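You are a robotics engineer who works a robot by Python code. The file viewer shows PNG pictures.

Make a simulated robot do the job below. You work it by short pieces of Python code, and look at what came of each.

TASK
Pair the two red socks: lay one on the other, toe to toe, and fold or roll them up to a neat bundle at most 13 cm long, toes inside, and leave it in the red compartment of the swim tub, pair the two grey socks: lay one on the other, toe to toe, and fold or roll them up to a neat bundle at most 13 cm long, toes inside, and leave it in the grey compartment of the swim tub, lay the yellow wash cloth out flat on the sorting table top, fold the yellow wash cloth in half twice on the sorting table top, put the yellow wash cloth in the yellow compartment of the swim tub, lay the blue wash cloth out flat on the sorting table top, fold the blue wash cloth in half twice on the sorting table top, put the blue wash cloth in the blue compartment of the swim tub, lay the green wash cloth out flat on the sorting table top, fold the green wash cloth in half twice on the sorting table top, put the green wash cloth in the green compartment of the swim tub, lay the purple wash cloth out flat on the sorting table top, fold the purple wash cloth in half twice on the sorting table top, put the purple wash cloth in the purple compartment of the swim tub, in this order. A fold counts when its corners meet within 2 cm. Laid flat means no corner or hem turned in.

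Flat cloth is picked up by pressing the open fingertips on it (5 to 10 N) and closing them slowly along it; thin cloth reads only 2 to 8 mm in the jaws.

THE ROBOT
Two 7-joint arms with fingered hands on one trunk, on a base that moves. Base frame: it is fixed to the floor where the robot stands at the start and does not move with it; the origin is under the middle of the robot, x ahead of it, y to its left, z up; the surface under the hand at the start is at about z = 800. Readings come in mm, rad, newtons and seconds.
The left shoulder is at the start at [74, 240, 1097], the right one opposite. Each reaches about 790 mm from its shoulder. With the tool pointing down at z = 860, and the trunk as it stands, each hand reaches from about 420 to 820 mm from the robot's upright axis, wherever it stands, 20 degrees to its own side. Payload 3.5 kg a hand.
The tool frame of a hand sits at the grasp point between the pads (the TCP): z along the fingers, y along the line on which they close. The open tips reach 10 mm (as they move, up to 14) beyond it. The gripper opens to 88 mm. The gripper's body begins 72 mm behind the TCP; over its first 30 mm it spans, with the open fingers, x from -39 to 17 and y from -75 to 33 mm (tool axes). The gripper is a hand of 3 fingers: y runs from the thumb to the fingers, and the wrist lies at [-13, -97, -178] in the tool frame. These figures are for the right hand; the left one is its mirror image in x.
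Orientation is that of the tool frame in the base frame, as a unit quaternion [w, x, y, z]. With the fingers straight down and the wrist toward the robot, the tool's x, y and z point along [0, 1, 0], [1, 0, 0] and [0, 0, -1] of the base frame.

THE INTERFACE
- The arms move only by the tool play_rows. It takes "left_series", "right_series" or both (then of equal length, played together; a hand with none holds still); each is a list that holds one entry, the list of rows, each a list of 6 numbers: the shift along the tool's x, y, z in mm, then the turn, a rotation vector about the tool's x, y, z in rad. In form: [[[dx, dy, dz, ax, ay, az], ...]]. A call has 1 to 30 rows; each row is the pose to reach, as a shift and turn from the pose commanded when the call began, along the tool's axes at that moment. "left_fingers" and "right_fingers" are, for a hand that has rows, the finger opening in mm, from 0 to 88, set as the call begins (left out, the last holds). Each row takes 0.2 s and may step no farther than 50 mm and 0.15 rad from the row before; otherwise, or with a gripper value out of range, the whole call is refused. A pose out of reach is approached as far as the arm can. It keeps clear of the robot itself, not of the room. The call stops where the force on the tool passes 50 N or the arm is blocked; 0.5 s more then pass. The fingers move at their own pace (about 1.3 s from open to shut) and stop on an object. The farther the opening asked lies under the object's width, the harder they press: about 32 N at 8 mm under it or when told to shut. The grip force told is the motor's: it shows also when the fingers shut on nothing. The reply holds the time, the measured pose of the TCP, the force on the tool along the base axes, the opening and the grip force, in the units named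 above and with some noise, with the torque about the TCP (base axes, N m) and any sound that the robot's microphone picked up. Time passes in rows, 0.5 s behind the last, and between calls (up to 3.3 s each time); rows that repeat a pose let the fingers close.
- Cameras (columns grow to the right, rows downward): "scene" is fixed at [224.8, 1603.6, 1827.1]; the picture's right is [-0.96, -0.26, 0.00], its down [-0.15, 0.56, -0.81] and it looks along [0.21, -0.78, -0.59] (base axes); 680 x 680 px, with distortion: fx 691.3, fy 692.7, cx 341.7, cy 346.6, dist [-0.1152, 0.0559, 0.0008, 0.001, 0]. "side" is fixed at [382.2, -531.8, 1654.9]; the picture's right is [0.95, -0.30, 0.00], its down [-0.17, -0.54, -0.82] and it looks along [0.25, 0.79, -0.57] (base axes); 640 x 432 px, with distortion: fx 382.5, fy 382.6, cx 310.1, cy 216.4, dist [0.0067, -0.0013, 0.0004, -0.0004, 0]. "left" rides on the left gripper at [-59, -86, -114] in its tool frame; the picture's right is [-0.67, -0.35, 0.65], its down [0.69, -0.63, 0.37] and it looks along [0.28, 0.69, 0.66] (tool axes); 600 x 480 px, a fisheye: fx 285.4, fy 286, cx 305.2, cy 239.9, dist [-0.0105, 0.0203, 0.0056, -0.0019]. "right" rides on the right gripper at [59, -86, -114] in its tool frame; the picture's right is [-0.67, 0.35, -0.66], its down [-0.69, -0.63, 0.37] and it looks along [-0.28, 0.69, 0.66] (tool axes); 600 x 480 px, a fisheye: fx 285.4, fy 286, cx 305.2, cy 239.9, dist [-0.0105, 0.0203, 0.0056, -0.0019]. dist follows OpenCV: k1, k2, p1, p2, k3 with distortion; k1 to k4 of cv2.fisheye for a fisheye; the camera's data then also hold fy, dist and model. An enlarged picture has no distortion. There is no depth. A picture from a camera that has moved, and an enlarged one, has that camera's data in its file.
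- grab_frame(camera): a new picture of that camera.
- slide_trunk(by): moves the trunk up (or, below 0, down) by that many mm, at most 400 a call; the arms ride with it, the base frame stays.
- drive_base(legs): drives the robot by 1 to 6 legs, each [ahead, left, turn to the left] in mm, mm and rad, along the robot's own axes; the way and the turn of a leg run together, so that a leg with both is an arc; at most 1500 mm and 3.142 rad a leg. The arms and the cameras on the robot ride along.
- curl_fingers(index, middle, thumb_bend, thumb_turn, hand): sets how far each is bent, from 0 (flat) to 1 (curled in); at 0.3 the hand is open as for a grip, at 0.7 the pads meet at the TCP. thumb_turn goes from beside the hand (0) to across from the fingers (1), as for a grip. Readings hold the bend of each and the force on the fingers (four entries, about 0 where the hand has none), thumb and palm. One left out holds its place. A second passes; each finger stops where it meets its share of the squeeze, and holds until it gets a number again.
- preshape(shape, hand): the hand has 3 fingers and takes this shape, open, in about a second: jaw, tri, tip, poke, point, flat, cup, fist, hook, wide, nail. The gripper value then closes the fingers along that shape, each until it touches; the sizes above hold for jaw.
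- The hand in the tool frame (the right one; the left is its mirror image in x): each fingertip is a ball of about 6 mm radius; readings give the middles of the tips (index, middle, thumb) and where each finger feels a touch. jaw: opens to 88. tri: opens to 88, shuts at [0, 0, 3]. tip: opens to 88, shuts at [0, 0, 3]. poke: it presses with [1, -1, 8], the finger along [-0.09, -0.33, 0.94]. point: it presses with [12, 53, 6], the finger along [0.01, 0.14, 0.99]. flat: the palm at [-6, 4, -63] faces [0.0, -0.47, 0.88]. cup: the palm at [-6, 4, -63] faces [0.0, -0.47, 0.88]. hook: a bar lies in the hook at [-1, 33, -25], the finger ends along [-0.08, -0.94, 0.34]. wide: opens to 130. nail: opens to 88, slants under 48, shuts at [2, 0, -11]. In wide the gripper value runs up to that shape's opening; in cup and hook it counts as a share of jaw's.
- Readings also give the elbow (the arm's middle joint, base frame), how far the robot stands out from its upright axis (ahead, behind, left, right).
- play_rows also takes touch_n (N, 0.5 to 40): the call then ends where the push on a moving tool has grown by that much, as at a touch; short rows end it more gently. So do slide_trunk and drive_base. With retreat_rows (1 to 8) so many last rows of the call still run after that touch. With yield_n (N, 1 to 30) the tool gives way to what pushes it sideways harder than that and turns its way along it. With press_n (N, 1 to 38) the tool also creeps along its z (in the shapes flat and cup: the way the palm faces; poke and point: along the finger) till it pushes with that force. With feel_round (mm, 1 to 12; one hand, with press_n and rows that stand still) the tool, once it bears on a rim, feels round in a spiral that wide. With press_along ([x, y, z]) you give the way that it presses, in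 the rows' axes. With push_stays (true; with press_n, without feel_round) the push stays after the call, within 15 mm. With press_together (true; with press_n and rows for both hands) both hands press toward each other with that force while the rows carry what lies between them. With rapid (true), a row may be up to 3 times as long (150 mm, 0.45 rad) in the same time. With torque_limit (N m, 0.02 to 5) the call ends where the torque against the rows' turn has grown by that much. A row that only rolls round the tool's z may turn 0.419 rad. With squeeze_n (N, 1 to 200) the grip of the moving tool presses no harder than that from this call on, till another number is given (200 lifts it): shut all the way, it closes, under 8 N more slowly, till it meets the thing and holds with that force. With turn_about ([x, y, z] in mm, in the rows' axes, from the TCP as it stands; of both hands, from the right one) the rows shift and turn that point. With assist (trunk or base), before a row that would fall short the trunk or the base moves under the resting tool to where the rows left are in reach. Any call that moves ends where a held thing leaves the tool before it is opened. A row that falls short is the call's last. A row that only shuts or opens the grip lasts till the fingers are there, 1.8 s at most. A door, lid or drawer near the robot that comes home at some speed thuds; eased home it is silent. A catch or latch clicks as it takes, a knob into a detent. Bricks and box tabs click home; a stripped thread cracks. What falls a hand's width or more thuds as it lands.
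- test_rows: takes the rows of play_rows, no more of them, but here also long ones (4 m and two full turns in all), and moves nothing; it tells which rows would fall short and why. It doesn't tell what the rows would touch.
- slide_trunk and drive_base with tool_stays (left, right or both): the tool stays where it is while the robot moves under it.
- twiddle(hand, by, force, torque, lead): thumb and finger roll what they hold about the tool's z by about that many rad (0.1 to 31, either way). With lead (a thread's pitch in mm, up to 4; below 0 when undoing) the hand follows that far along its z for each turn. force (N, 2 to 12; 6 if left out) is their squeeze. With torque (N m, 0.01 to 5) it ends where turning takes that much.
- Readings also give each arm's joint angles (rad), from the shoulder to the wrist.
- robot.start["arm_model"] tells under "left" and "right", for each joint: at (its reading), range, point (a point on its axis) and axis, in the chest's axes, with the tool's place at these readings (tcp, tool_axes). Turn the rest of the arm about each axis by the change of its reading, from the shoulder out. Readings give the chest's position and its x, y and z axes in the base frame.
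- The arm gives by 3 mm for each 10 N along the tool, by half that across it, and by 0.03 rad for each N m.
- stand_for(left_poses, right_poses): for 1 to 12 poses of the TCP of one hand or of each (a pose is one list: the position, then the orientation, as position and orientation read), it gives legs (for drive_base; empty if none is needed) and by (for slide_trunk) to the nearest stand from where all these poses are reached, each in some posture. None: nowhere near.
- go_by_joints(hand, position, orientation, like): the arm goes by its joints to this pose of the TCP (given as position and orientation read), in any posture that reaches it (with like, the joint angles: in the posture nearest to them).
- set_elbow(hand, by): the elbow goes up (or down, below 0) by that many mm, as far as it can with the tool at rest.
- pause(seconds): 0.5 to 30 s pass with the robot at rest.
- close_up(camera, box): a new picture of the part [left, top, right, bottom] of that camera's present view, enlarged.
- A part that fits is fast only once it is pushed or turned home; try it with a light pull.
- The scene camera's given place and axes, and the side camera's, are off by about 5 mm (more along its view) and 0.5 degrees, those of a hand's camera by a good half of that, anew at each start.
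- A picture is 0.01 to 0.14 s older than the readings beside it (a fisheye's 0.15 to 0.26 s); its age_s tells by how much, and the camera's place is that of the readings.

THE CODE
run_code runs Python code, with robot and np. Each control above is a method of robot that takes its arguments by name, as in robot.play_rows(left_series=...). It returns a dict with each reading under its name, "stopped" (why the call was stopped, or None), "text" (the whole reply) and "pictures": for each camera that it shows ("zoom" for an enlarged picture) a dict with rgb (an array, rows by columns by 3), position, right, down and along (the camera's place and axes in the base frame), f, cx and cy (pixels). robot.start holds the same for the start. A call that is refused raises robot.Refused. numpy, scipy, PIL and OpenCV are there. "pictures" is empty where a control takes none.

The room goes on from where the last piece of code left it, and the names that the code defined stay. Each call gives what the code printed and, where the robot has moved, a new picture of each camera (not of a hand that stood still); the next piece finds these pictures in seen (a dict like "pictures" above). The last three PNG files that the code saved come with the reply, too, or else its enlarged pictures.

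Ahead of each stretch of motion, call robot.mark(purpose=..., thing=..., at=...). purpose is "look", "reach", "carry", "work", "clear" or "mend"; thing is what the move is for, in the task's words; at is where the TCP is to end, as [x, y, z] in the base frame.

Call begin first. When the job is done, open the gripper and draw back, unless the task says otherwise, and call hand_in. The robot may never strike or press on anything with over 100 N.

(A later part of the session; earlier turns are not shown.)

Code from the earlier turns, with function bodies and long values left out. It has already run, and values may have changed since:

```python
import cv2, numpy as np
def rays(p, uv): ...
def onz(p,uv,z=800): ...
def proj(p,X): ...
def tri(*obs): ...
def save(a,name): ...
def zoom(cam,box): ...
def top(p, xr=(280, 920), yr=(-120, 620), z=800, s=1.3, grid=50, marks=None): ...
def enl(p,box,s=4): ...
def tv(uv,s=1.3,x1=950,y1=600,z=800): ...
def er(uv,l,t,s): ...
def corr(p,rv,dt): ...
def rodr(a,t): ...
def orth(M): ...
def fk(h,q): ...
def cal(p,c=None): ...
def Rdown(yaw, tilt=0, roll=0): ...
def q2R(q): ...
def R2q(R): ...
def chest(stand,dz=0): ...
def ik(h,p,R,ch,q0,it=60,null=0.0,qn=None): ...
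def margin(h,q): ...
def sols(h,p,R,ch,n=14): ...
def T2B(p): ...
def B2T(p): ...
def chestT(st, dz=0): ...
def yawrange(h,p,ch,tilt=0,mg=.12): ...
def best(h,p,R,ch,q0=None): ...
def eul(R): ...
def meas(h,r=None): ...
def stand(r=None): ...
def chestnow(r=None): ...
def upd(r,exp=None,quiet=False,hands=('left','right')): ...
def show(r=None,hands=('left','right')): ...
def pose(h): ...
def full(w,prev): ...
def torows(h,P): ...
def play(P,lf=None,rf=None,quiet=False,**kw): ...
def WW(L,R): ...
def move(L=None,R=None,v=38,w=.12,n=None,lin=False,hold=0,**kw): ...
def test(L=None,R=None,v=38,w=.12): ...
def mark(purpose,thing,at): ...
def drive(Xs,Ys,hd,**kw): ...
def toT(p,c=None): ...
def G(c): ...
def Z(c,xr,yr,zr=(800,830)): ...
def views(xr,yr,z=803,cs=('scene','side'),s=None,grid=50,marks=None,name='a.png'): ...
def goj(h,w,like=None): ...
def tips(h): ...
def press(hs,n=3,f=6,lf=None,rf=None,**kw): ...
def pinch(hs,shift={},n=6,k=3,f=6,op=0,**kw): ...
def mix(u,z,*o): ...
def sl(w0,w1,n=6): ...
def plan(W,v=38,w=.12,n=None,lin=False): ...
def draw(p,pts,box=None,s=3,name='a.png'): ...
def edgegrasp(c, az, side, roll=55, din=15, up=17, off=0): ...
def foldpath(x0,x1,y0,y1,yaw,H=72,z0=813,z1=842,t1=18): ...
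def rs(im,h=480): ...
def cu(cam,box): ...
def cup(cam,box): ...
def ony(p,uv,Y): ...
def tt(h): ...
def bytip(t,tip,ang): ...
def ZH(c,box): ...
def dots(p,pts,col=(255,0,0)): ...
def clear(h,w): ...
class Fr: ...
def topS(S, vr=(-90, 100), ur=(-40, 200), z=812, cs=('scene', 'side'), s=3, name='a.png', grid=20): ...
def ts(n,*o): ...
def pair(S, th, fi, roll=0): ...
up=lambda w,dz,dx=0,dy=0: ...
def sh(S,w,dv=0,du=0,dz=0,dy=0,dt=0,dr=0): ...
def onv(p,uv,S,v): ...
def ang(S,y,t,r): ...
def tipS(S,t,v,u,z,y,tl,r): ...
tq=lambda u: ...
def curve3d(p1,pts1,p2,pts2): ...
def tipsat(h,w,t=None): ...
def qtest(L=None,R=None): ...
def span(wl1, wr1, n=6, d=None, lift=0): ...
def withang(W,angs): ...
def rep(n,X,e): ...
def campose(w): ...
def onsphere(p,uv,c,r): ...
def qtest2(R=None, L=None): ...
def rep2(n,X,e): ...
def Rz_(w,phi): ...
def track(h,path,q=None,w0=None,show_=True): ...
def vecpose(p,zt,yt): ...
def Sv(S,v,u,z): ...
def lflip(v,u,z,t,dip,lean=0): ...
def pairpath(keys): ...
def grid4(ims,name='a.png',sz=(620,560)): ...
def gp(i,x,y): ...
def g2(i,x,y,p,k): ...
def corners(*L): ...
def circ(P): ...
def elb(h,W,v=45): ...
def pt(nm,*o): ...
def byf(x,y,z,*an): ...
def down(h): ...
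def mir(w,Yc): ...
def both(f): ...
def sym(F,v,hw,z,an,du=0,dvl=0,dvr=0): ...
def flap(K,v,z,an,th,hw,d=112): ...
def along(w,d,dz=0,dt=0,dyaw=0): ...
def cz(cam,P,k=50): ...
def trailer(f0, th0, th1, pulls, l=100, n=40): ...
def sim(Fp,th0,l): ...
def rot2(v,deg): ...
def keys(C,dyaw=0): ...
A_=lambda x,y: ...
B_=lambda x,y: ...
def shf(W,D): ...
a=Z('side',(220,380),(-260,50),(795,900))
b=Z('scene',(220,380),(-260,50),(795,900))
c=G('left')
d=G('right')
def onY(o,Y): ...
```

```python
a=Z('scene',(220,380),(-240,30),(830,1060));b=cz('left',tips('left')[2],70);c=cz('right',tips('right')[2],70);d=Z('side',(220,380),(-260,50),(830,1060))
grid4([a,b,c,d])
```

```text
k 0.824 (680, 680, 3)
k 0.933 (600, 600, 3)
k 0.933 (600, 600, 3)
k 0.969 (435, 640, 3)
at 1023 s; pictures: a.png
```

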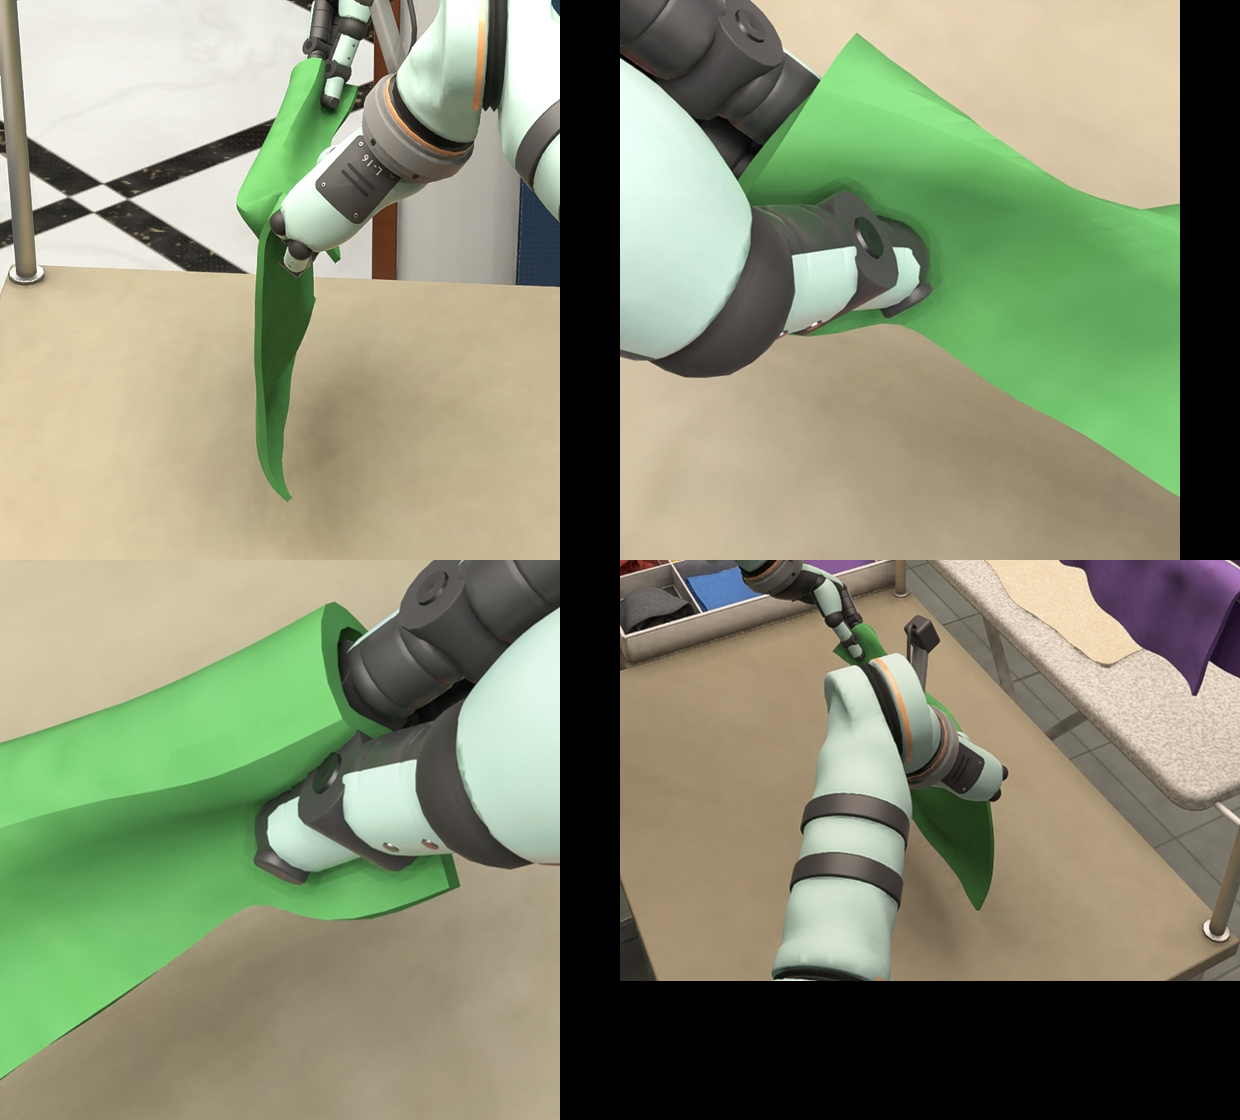

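```python
Yc=-109
WL=[(288,-14,995,47,-27,-40),(268,-14,978,47,-27,-40),(225,-14,970,47,-27,-40),(180,-14,960,48,-28,-38)]
WR=[mir(w,Yc) for w in WL]
print(qtest2(L=WL,R=WR))
mark('carry','green wash cloth',WL[-1])
r=move(L=WL,R=WR,v=22)
a=Z('side',(160,380),(-260,50),(795,900));b=Z('scene',(160,380),(-260,50),(795,900));c=G('left');d=G('right')
grid4([a,b,c,d])
```

```text
every row is in reach
t 1025.1 stopped: None
  L [179.  -11.6 960.7] [ 48.1 -28.3 -38. ] F [-0.8 -0.5 -1.3] open 0.0 grip 32.2 q [ 1.3  1.  -0.9  2.   1.5 -1.6  2.9]
  R [ 180.3 -203.7  961.5] [-48.  -27.9  38.1] F [ 0.   0.2 -0.4] open 0.2 grip 31.8 q [ 1.3  1.  -1.   2.   1.5 -1.6  2.9]
  > left joints allow a turn about the tool's z of: [6.283, 0.0] | right joints allow a turn about the tool's z of: [0.0, -6.283]
k 0.969 (435, 640, 3)
k 0.824 (680, 680, 3)
k 1.033 (480, 600, 3)
k 1.033 (480, 600, 3)
at 1026 s; pictures: scene, right, left, side, a.png
```

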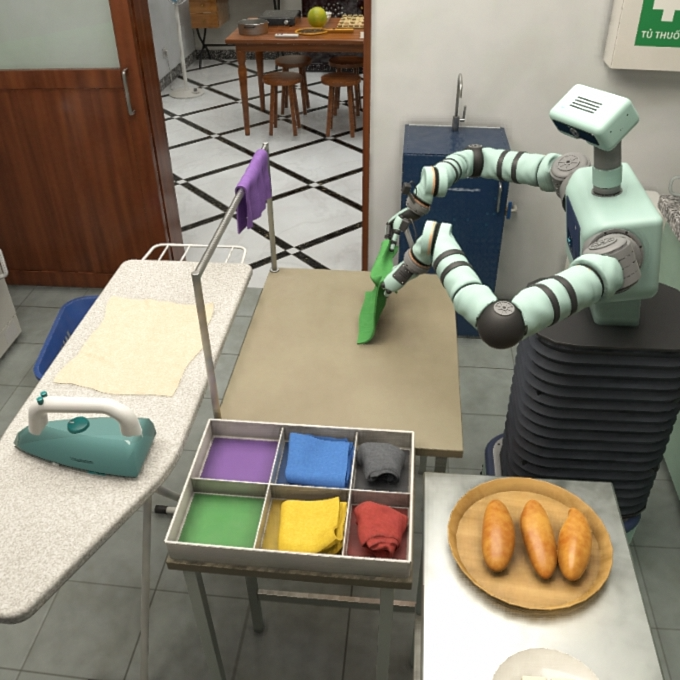

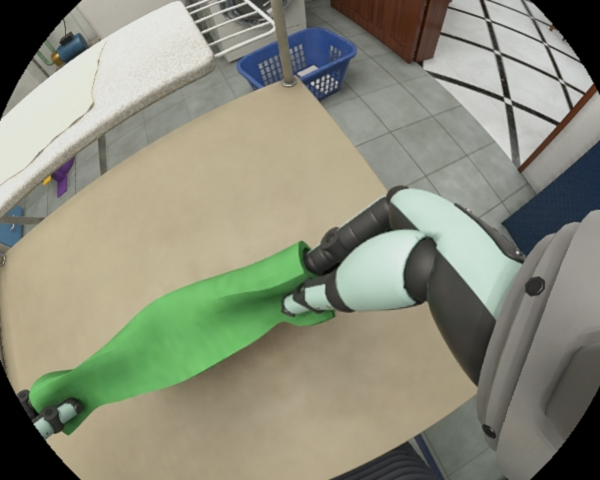

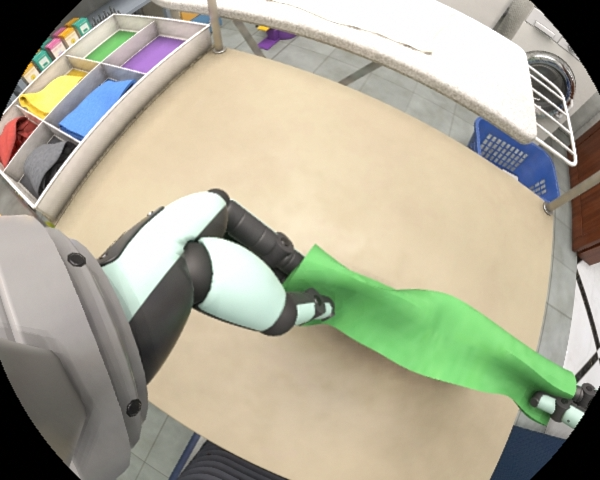

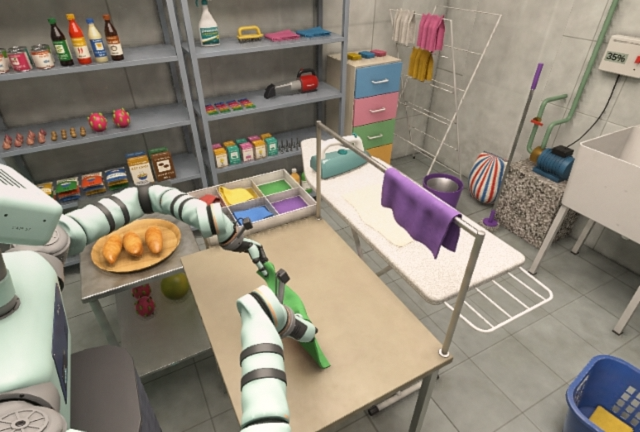

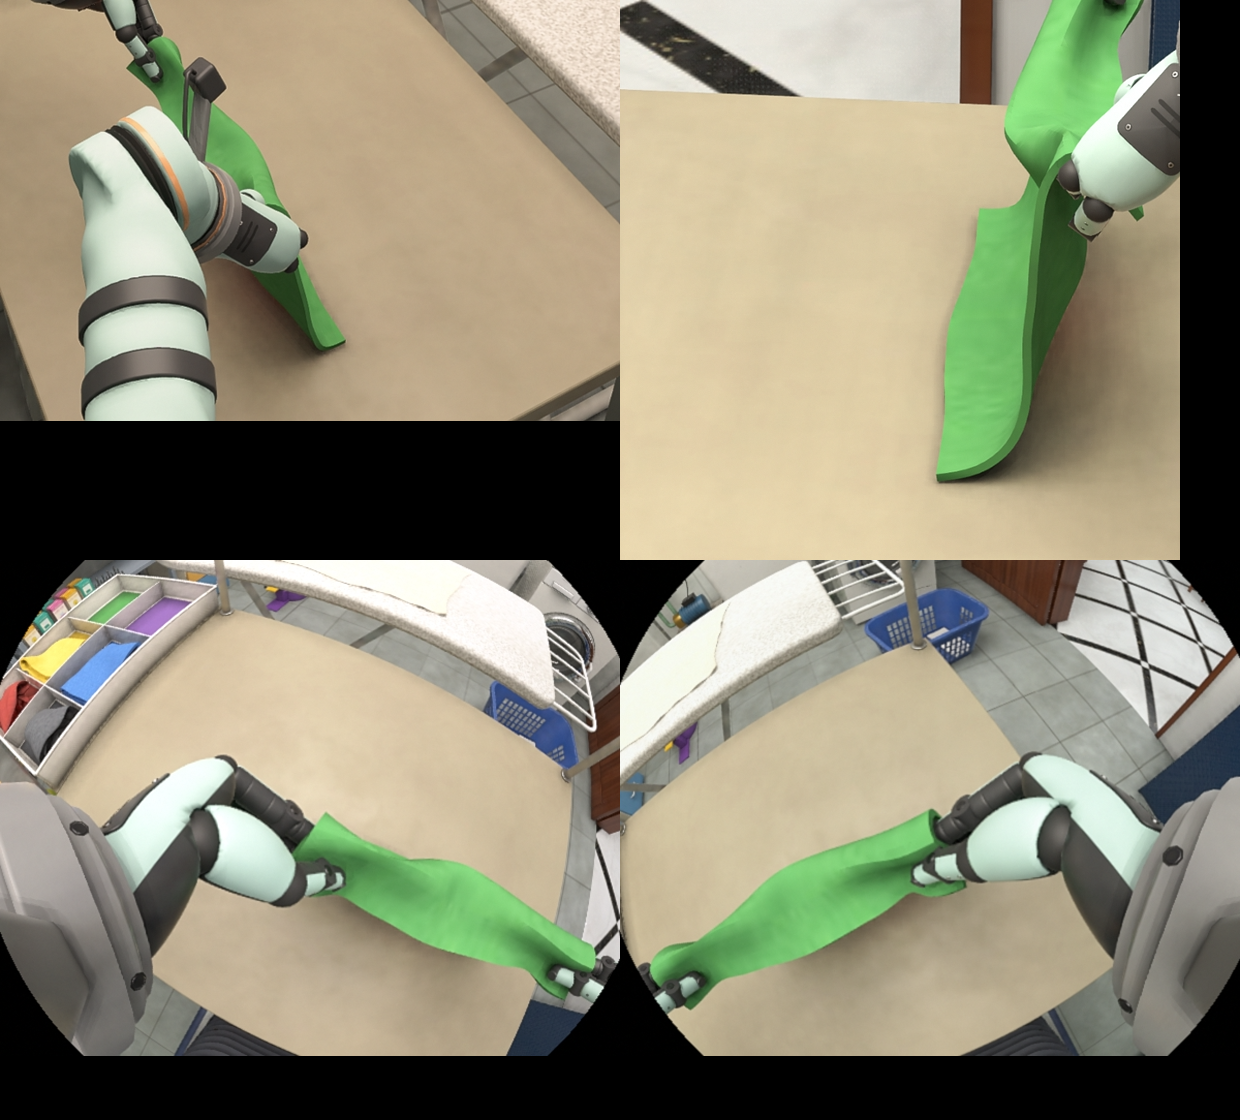

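```python
print(onz(*gp(1,938,478),804).round(),onz(*gp(1,980,208),804).round(),onz(*gp(0,344,342),804).round())
WL=[(146,-14,922,55,-35,-22),(104,-14,877,59,-38,-12),(62,-14,845,62,-41,-4),(38,-14,828,64,-42,0)]
WR=[mir(w,Yc) for w in WL]
print(qtest2(L=WL,R=WR))
for w in WL: print(clear('left',w))
elb('left',WL);
```

```text
[249.  14. 804.] [ 246. -237.  804.] [ 244. -238.  804.]
every row is in reach
('body low', array([126.9,  68.9, 945.8]), 'wrist', array([  88.6,   41.3, 1108.8]), 'cam', array([ 157.5,  -18.5, 1076. ]))
('body low', array([ 91.6,  68.5, 905.8]), 'wrist', array([  76.4,   36.5, 1071.8]), 'cam', array([ 137.5,  -24.3, 1027.5]))
('body low', array([ 56.2,  68.6, 875.5]), 'wrist', array([  59.6,   35.6, 1042. ]), 'cam', array([112.8, -26.9, 990.4]))
('body low', array([ 34.8,  68.4, 859.4]), 'wrist', array([  46.9,   34. , 1025.2]), 'cam', array([ 96.5, -28.7, 970.3]))
left elbow lowest [ -48.  306. 1104.    0.] end [ -35.  290. 1125.    0.] maxerr 0.0 q [ 1.5  1.  -1.6  2.   1.9 -1.4  2.8]
at 1026 s; pictures: scene, side
```

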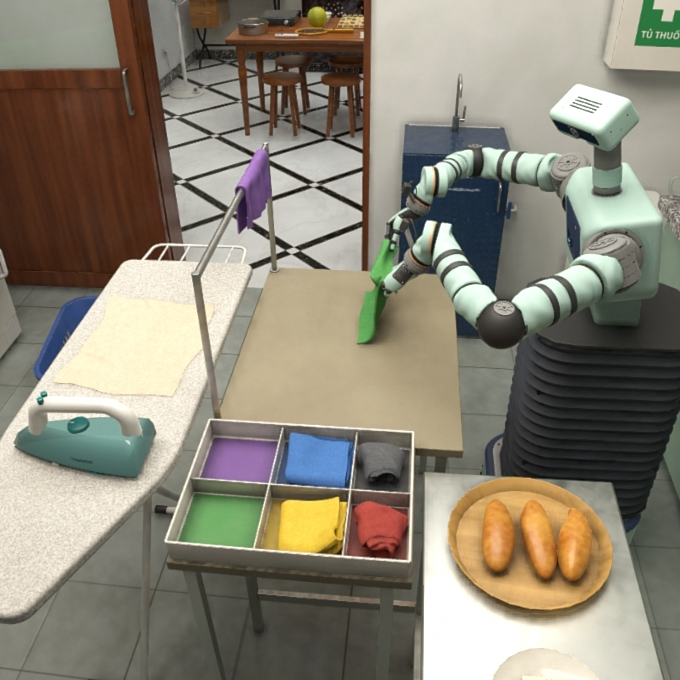

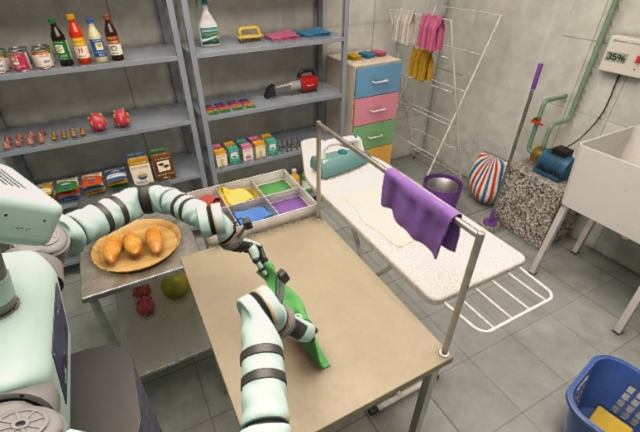

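```python
mark('carry','green wash cloth',WL[-1])
r=move(L=WL,R=WR,v=30)
a=Z('side',(0,280),(-260,50),(795,850));b=Z('scene',(0,280),(-260,50),(795,850));c=G('left');d=G('right')
grid4([a,b,c,d])
```

```text
t 1028.0 stopped: None
  L [ 39.7 -12.3 828. ] [ 63.5 -42.1  -0.4] F [ 0.3 -0.2 -0.2] open 0.0 grip 32.0 q [ 1.2  1.  -1.1  2.   1.9 -1.8  3. ]
  R [  39.4 -200.7  829.1] [-63.8 -41.9   0.1] F [-0.2 -0.6  0.2] open 0.2 grip 32.2 q [ 1.2  0.9 -1.2  2.   1.9 -1.8  3. ]
  > left joints allow a turn about the tool's z of: [1.571, -0.873] | right joints allow a turn about the tool's z of: [0.873, -1.571]
k 0.969 (435, 640, 3)
k 0.824 (680, 680, 3)
k 1.033 (480, 600, 3)
k 1.033 (480, 600, 3)
at 1028 s; pictures: scene, right, left, side, a.png
```

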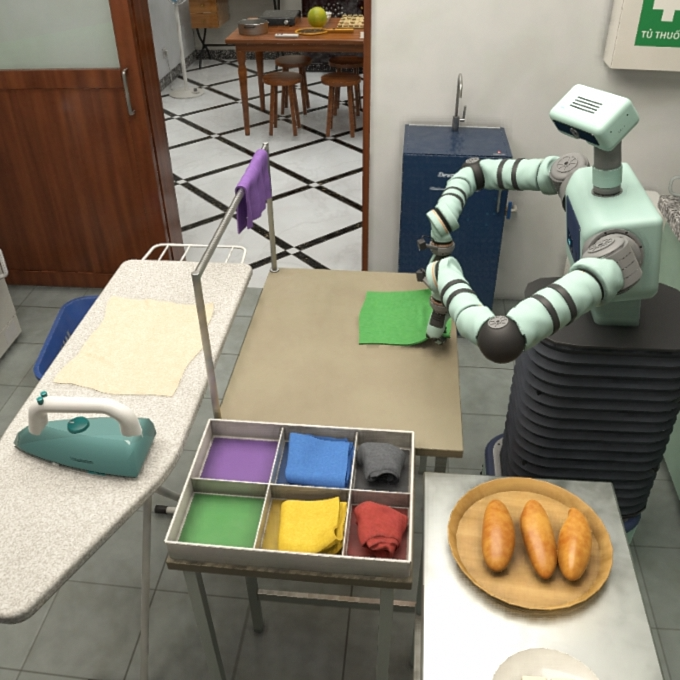

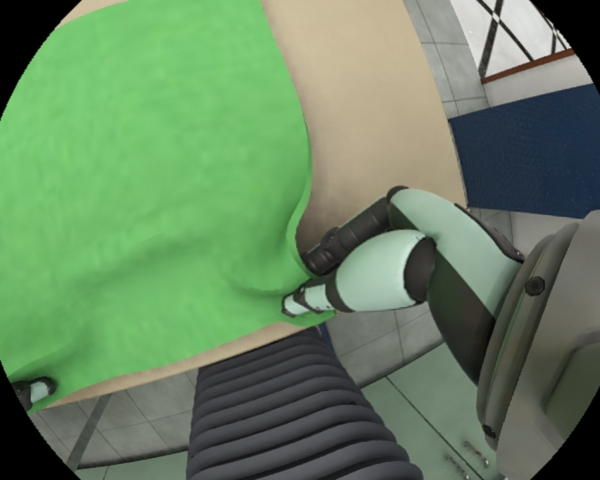

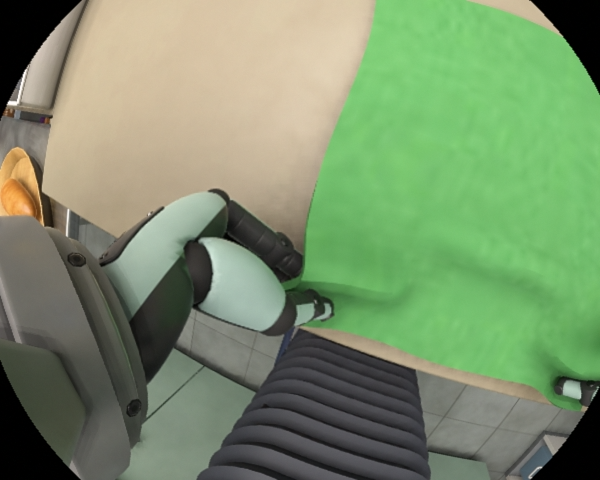

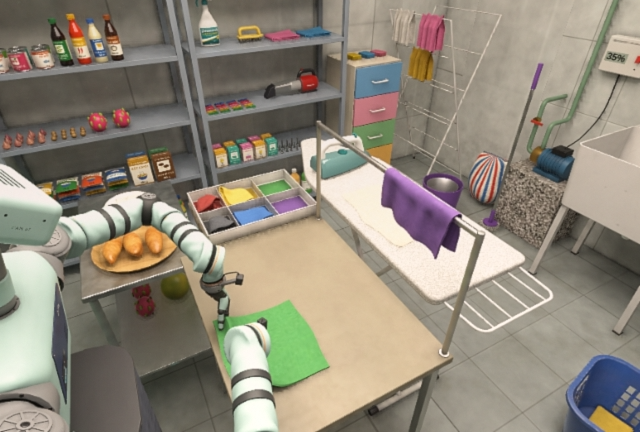

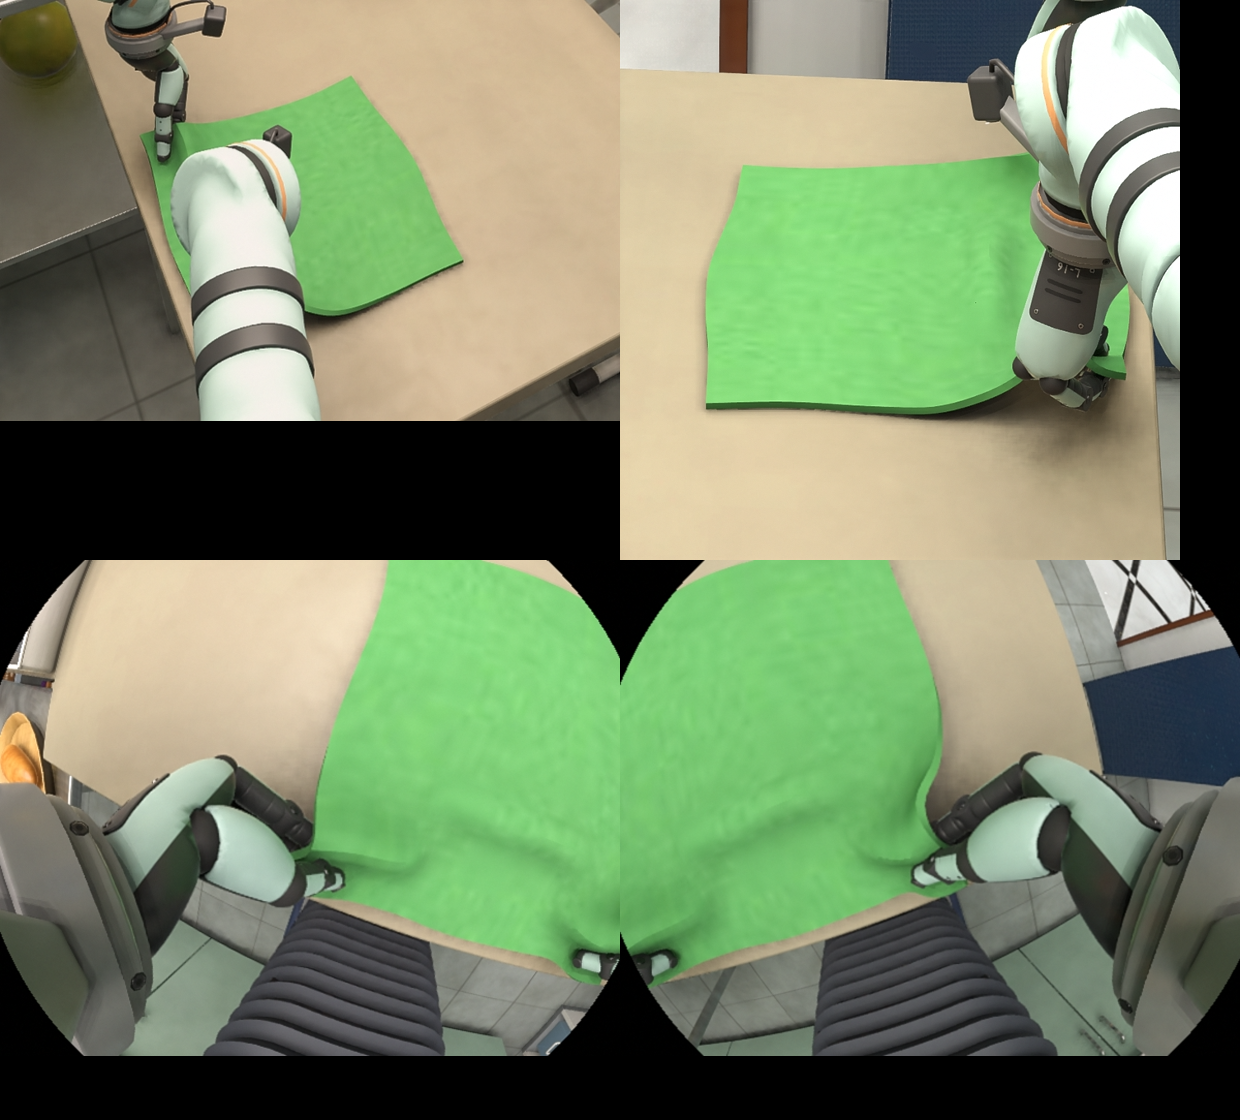

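```python
mark('clear','green wash cloth',(40,60,870))
l=pose('left');rr=pose('right')
r=move(L=[l],R=[rr],n=2,lin=True,lf=22,rf=22,quiet=True)
WL=[(39,10,825,64,-42,0),(42,42,827,62,-40,0),(44,60,850,50,-32,0),(40,45,885,20,-16,0)]
WR=[mir(w,Yc) for w in WL]
print(qtest2(L=WL,R=WR))
r=move(L=WL,R=WR,v=26)
a=Z('side',(0,280),(-260,50),(795,850));b=Z('scene',(0,280),(-260,50),(795,850));c=G('left');d=G('right')
grid4([a,b,c,d])
```

```text
every row is in reach
t 1032.8 stopped: None
  L [ 40.1  40.8 885.4] [ 19.9 -15.9   0.1] F [-0.6  0.4  0.5] open 22.9 grip 0.1 q [ 1.3  1.1 -1.1  2.3  1.8 -2.   2.5]
  R [  38.1 -266.2  883.6] [-19.9 -16.1  -0.1] F [-0.7 -0.5  0.1] open 21.2 grip 0.1 q [ 1.3  1.1 -1.2  2.3  1.8 -2.   2.5]
  > left joints allow a turn about the tool's z of: [2.618, -1.396] | right joints allow a turn about the tool's z of: [1.396, -2.618]
k 0.969 (435, 640, 3)
k 0.824 (680, 680, 3)
k 1.033 (480, 600, 3)
k 1.033 (480, 600, 3)
at 1033 s; pictures: scene, right, left, side, a.png
```

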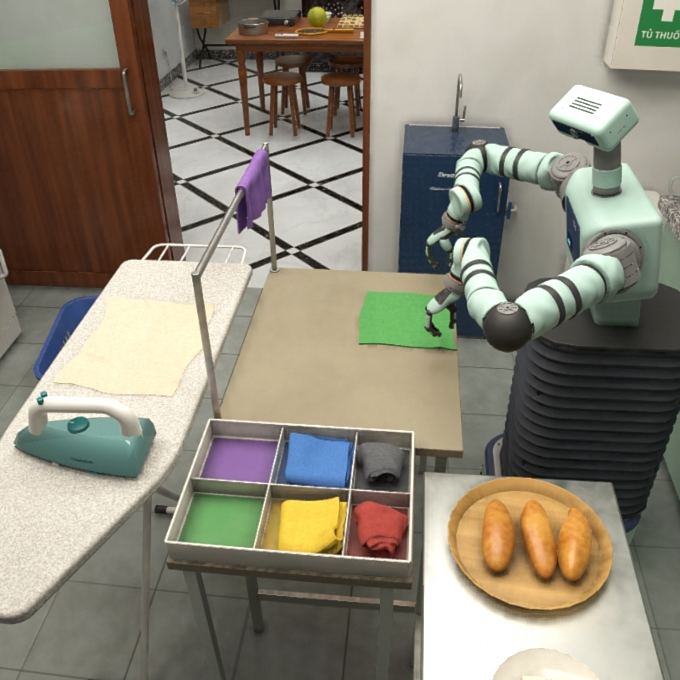

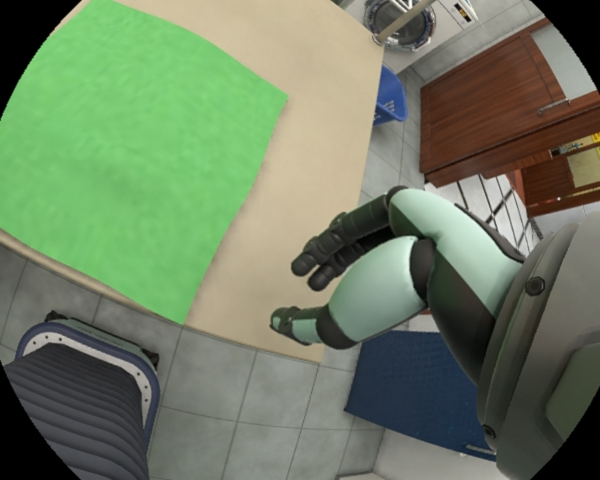

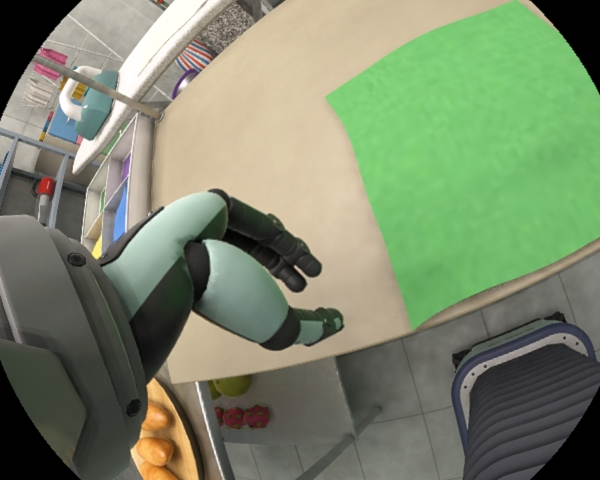

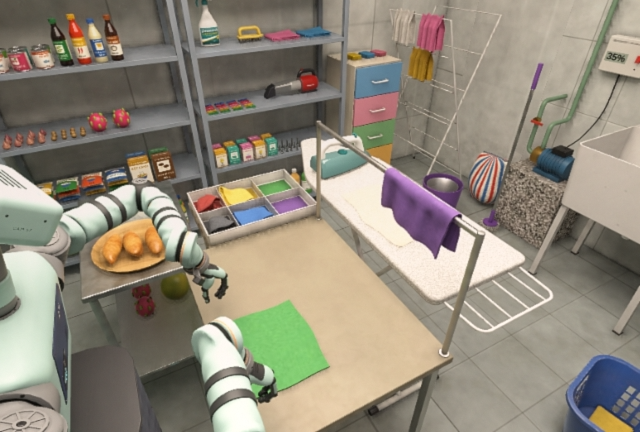

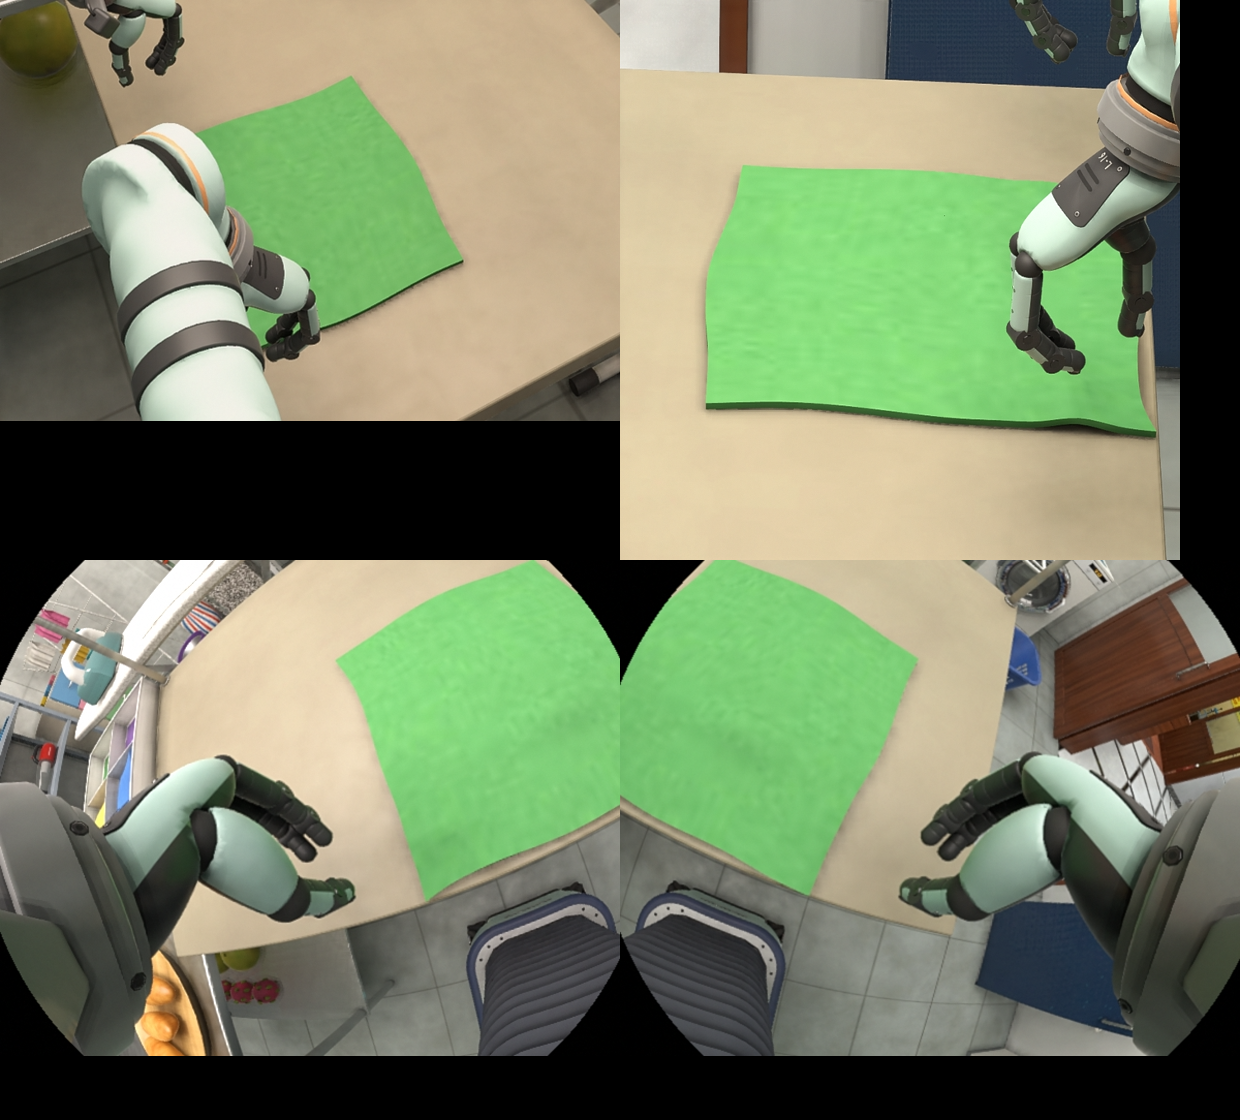

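```python
FL=pt('FL',gp(0,351,76),gp(1,706,403),gp(2,336,660))
FR=pt('FR',gp(0,463,261),gp(1,743,166),gp(3,918,659))
NL=pt('NL',gp(1,1155,431),gp(2,427,901))
print('NL',onz(*gp(2,427,901),804.5).round(),onz(*gp(1,1155,431),804.5).round())
NR=onz(*gp(3,810,896),804.5);print('NR',NR.round())
for i,uv in [(2,(336,660)),(3,(918,659)),(1,(706,403)),(1,(743,166)),(0,(351,76)),(0,(463,261))]: print(i,onz(*gp(i,*uv),804.5).round())
ps=views((-30,290),(-270,50),804.5,cs=('scene','side','left','right'),grid=50)
```

```text
FL [245.  10. 803.] [0.1, 0.5, 0.6]
FR [ 242. -237.  803.] [1.0, 0.5, 1.1]
NL [  1.  14. 805.] [0.2, 0.2]
NL [  1.  14. 804.] [  1.  13. 804.]
NR [  -3. -227.  804.]
2 [243.  10. 804.]
3 [ 241. -236.  804.]
1 [245.  11. 804.]
1 [ 242. -236.  804.]
0 [245.   8. 804.]
0 [ 241. -239.  804.]
scale 2.375
at 1033 s; pictures: a.png
```

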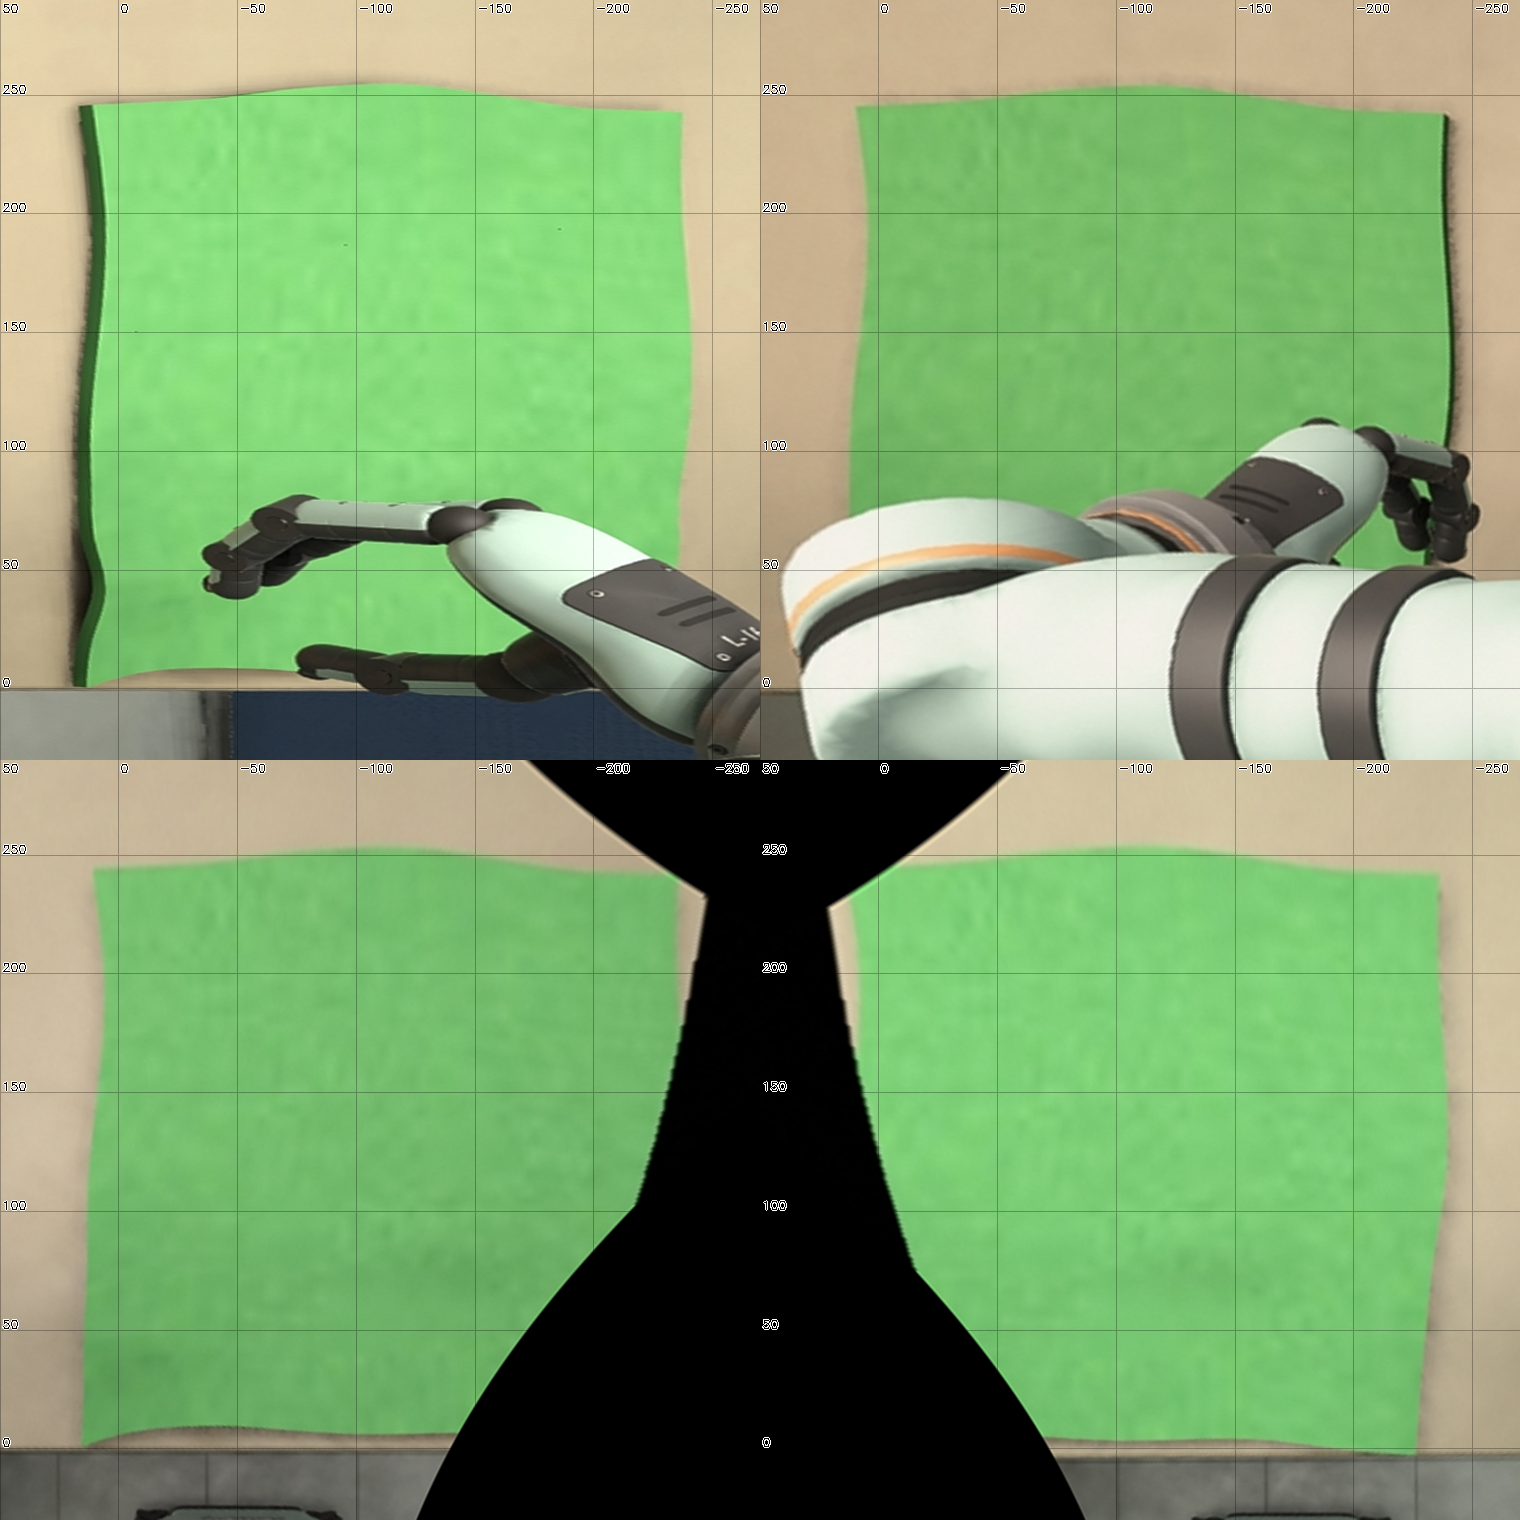

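```python
print(tt('left'),tt('right'))
tf=np.array([2.,25,3.5])
AL=(-50,-4,0);AR=(50,-4,0)
PL=bytip(tf,(36,-12,815),AL);PR=bytip(tf*[-1,1,1],(35,-204,815),AR)
print(np.round(PL),np.round(PR))
for nm,P_ in(('L',PL),('R',PR)):
    s_=1 if nm=='L' else -1
    print((np.array([[-5*s_,25,3.5],[9*s_,25,3.5],[0,-25,3]])@Rdown(*P_[3:]).T+P_[:3]).round())
WL=[(30,25,865,-20,-8,0),up(PL,12),PL];WR=[(28,-245,865,20,-8,0),up(PR,12),PR]
print(qtest2(L=WL,R=WR));elb('left',WL);
```

```text
[[ -4.7  16.6   3.1]
 [  9.4  16.2   2.1]
 [ -0.3 -17.7   3.1]] [[  4.3  17.5   4.6]
 [ -8.2  16.9   3.6]
 [  0.2 -17.3   3.1]]
[ 19.   6. 820. -50.  -4.   0.] [  18. -222.  820.   50.   -4.    0.]
[[ 31. -16. 815.]
 [ 41.  -8. 815.]
 [  2.  25. 819.]]
[[  30. -200.  815.]
 [  40. -208.  815.]
 [   1. -241.  819.]]
every row is in reach
left elbow lowest [-123.  349. 1002.    0.] end [-123.  349. 1002.    0.] maxerr 0.0 q [ 0.8  1.1 -0.9  2.3  1.2 -1.3  0.9]
at 1033 s; pictures: scene, side
```

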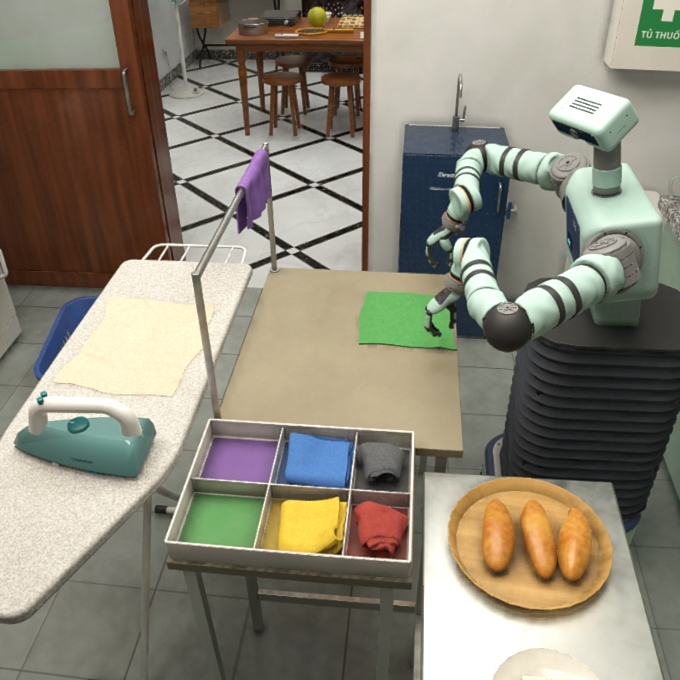

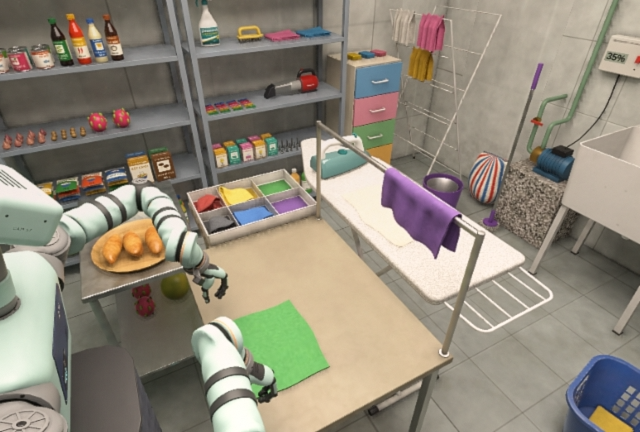

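```python
PL=bytip(tf,(36,-12,812.5),AL);PR=bytip(tf*[-1,1,1],(35,-204,812.5),AR)
WL=[(30,25,865,-20,-8,0),up(PL,12),PL];WR=[(28,-245,865,20,-8,0),up(PR,12),PR]
mark('reach','green wash cloth',PL)
r=move(L=WL,R=WR,lf=36,rf=36)
print(tips('left').round(),tips('right').round())
mark('work','green wash cloth',up(PL,-2,-28))
def dragrows(P0,dx,dy=0,n0=4,n=7):
    u=np.r_[np.zeros(n0),(1-np.cos(np.pi*np.arange(1,n+1)/n))/2]
    return np.array([np.array(P0,float)+[dx*k,dy*k,0,0,0,0] for k in u])
r=play({'left':dragrows(PL,-28),'right':dragrows(PR,-28)},press_n=3)
print(tips('left').round(),tips('right').round())
a=Z('side',(-40,260),(-260,50),(795,850));b=Z('scene',(-40,260),(-260,50),(795,850));c=G('left');d=G('right')
grid4([a,b,c,d])
```

```text
t 1036.1 stopped: None
  L [ 18.3   8.2 817.7] [-50.   -4.1  -0.1] F [ 0.4  0.1 -0.3] open 34.5 grip 0.1 q [ 0.8  1.1 -0.9  2.3  1.2 -1.3  0.9]
  R [  17.  -221.5  818.7] [50.1 -4.2  0.1] F [-0.2  0.  -0.4] open 34.5 grip 0.0 q [ 0.9  1.  -1.   2.3  1.2 -1.3  0.9]
  > left joints allow a turn about the tool's z of: [4.887, -1.047] | right joints allow a turn about the tool's z of: [1.047, -4.887]
[[ 30. -13. 813.]
 [ 40.  -4. 813.]
 [  3.  27. 816.]] [[  28. -200.  812.]
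 [  39. -210.  814.]
 [   1. -241.  817.]]
t 1038.7 stopped: None
  L [ -8.9   4.8 815.4] [-50.   -4.   -0.2] F [ 0.8 -0.5  1.9] open 35.6 grip 0.1 q [ 0.8  1.1 -1.   2.4  1.2 -1.3  0.9]
  R [  -9.9 -221.8  815.2] [50.  -4.1  0.1] F [ 0.4 -0.2  1.2] open 35.2 grip 0.0 q [ 0.8  1.  -1.   2.4  1.2 -1.3  1. ]
  > left joints allow a turn about the tool's z of: [4.887, -1.047] | right joints allow a turn about the tool's z of: [1.047, -4.887]
[[  2. -17. 811.]
 [ 14.  -8. 809.]
 [-25.  24. 814.]] [[   1. -200.  809.]
 [  12. -210.  811.]
 [ -26. -241.  813.]]
k 0.969 (435, 640, 3)
k 0.824 (680, 680, 3)
k 1.033 (480, 600, 3)
k 1.033 (480, 600, 3)
at 1039 s; pictures: scene, right, left, side, a.png
```

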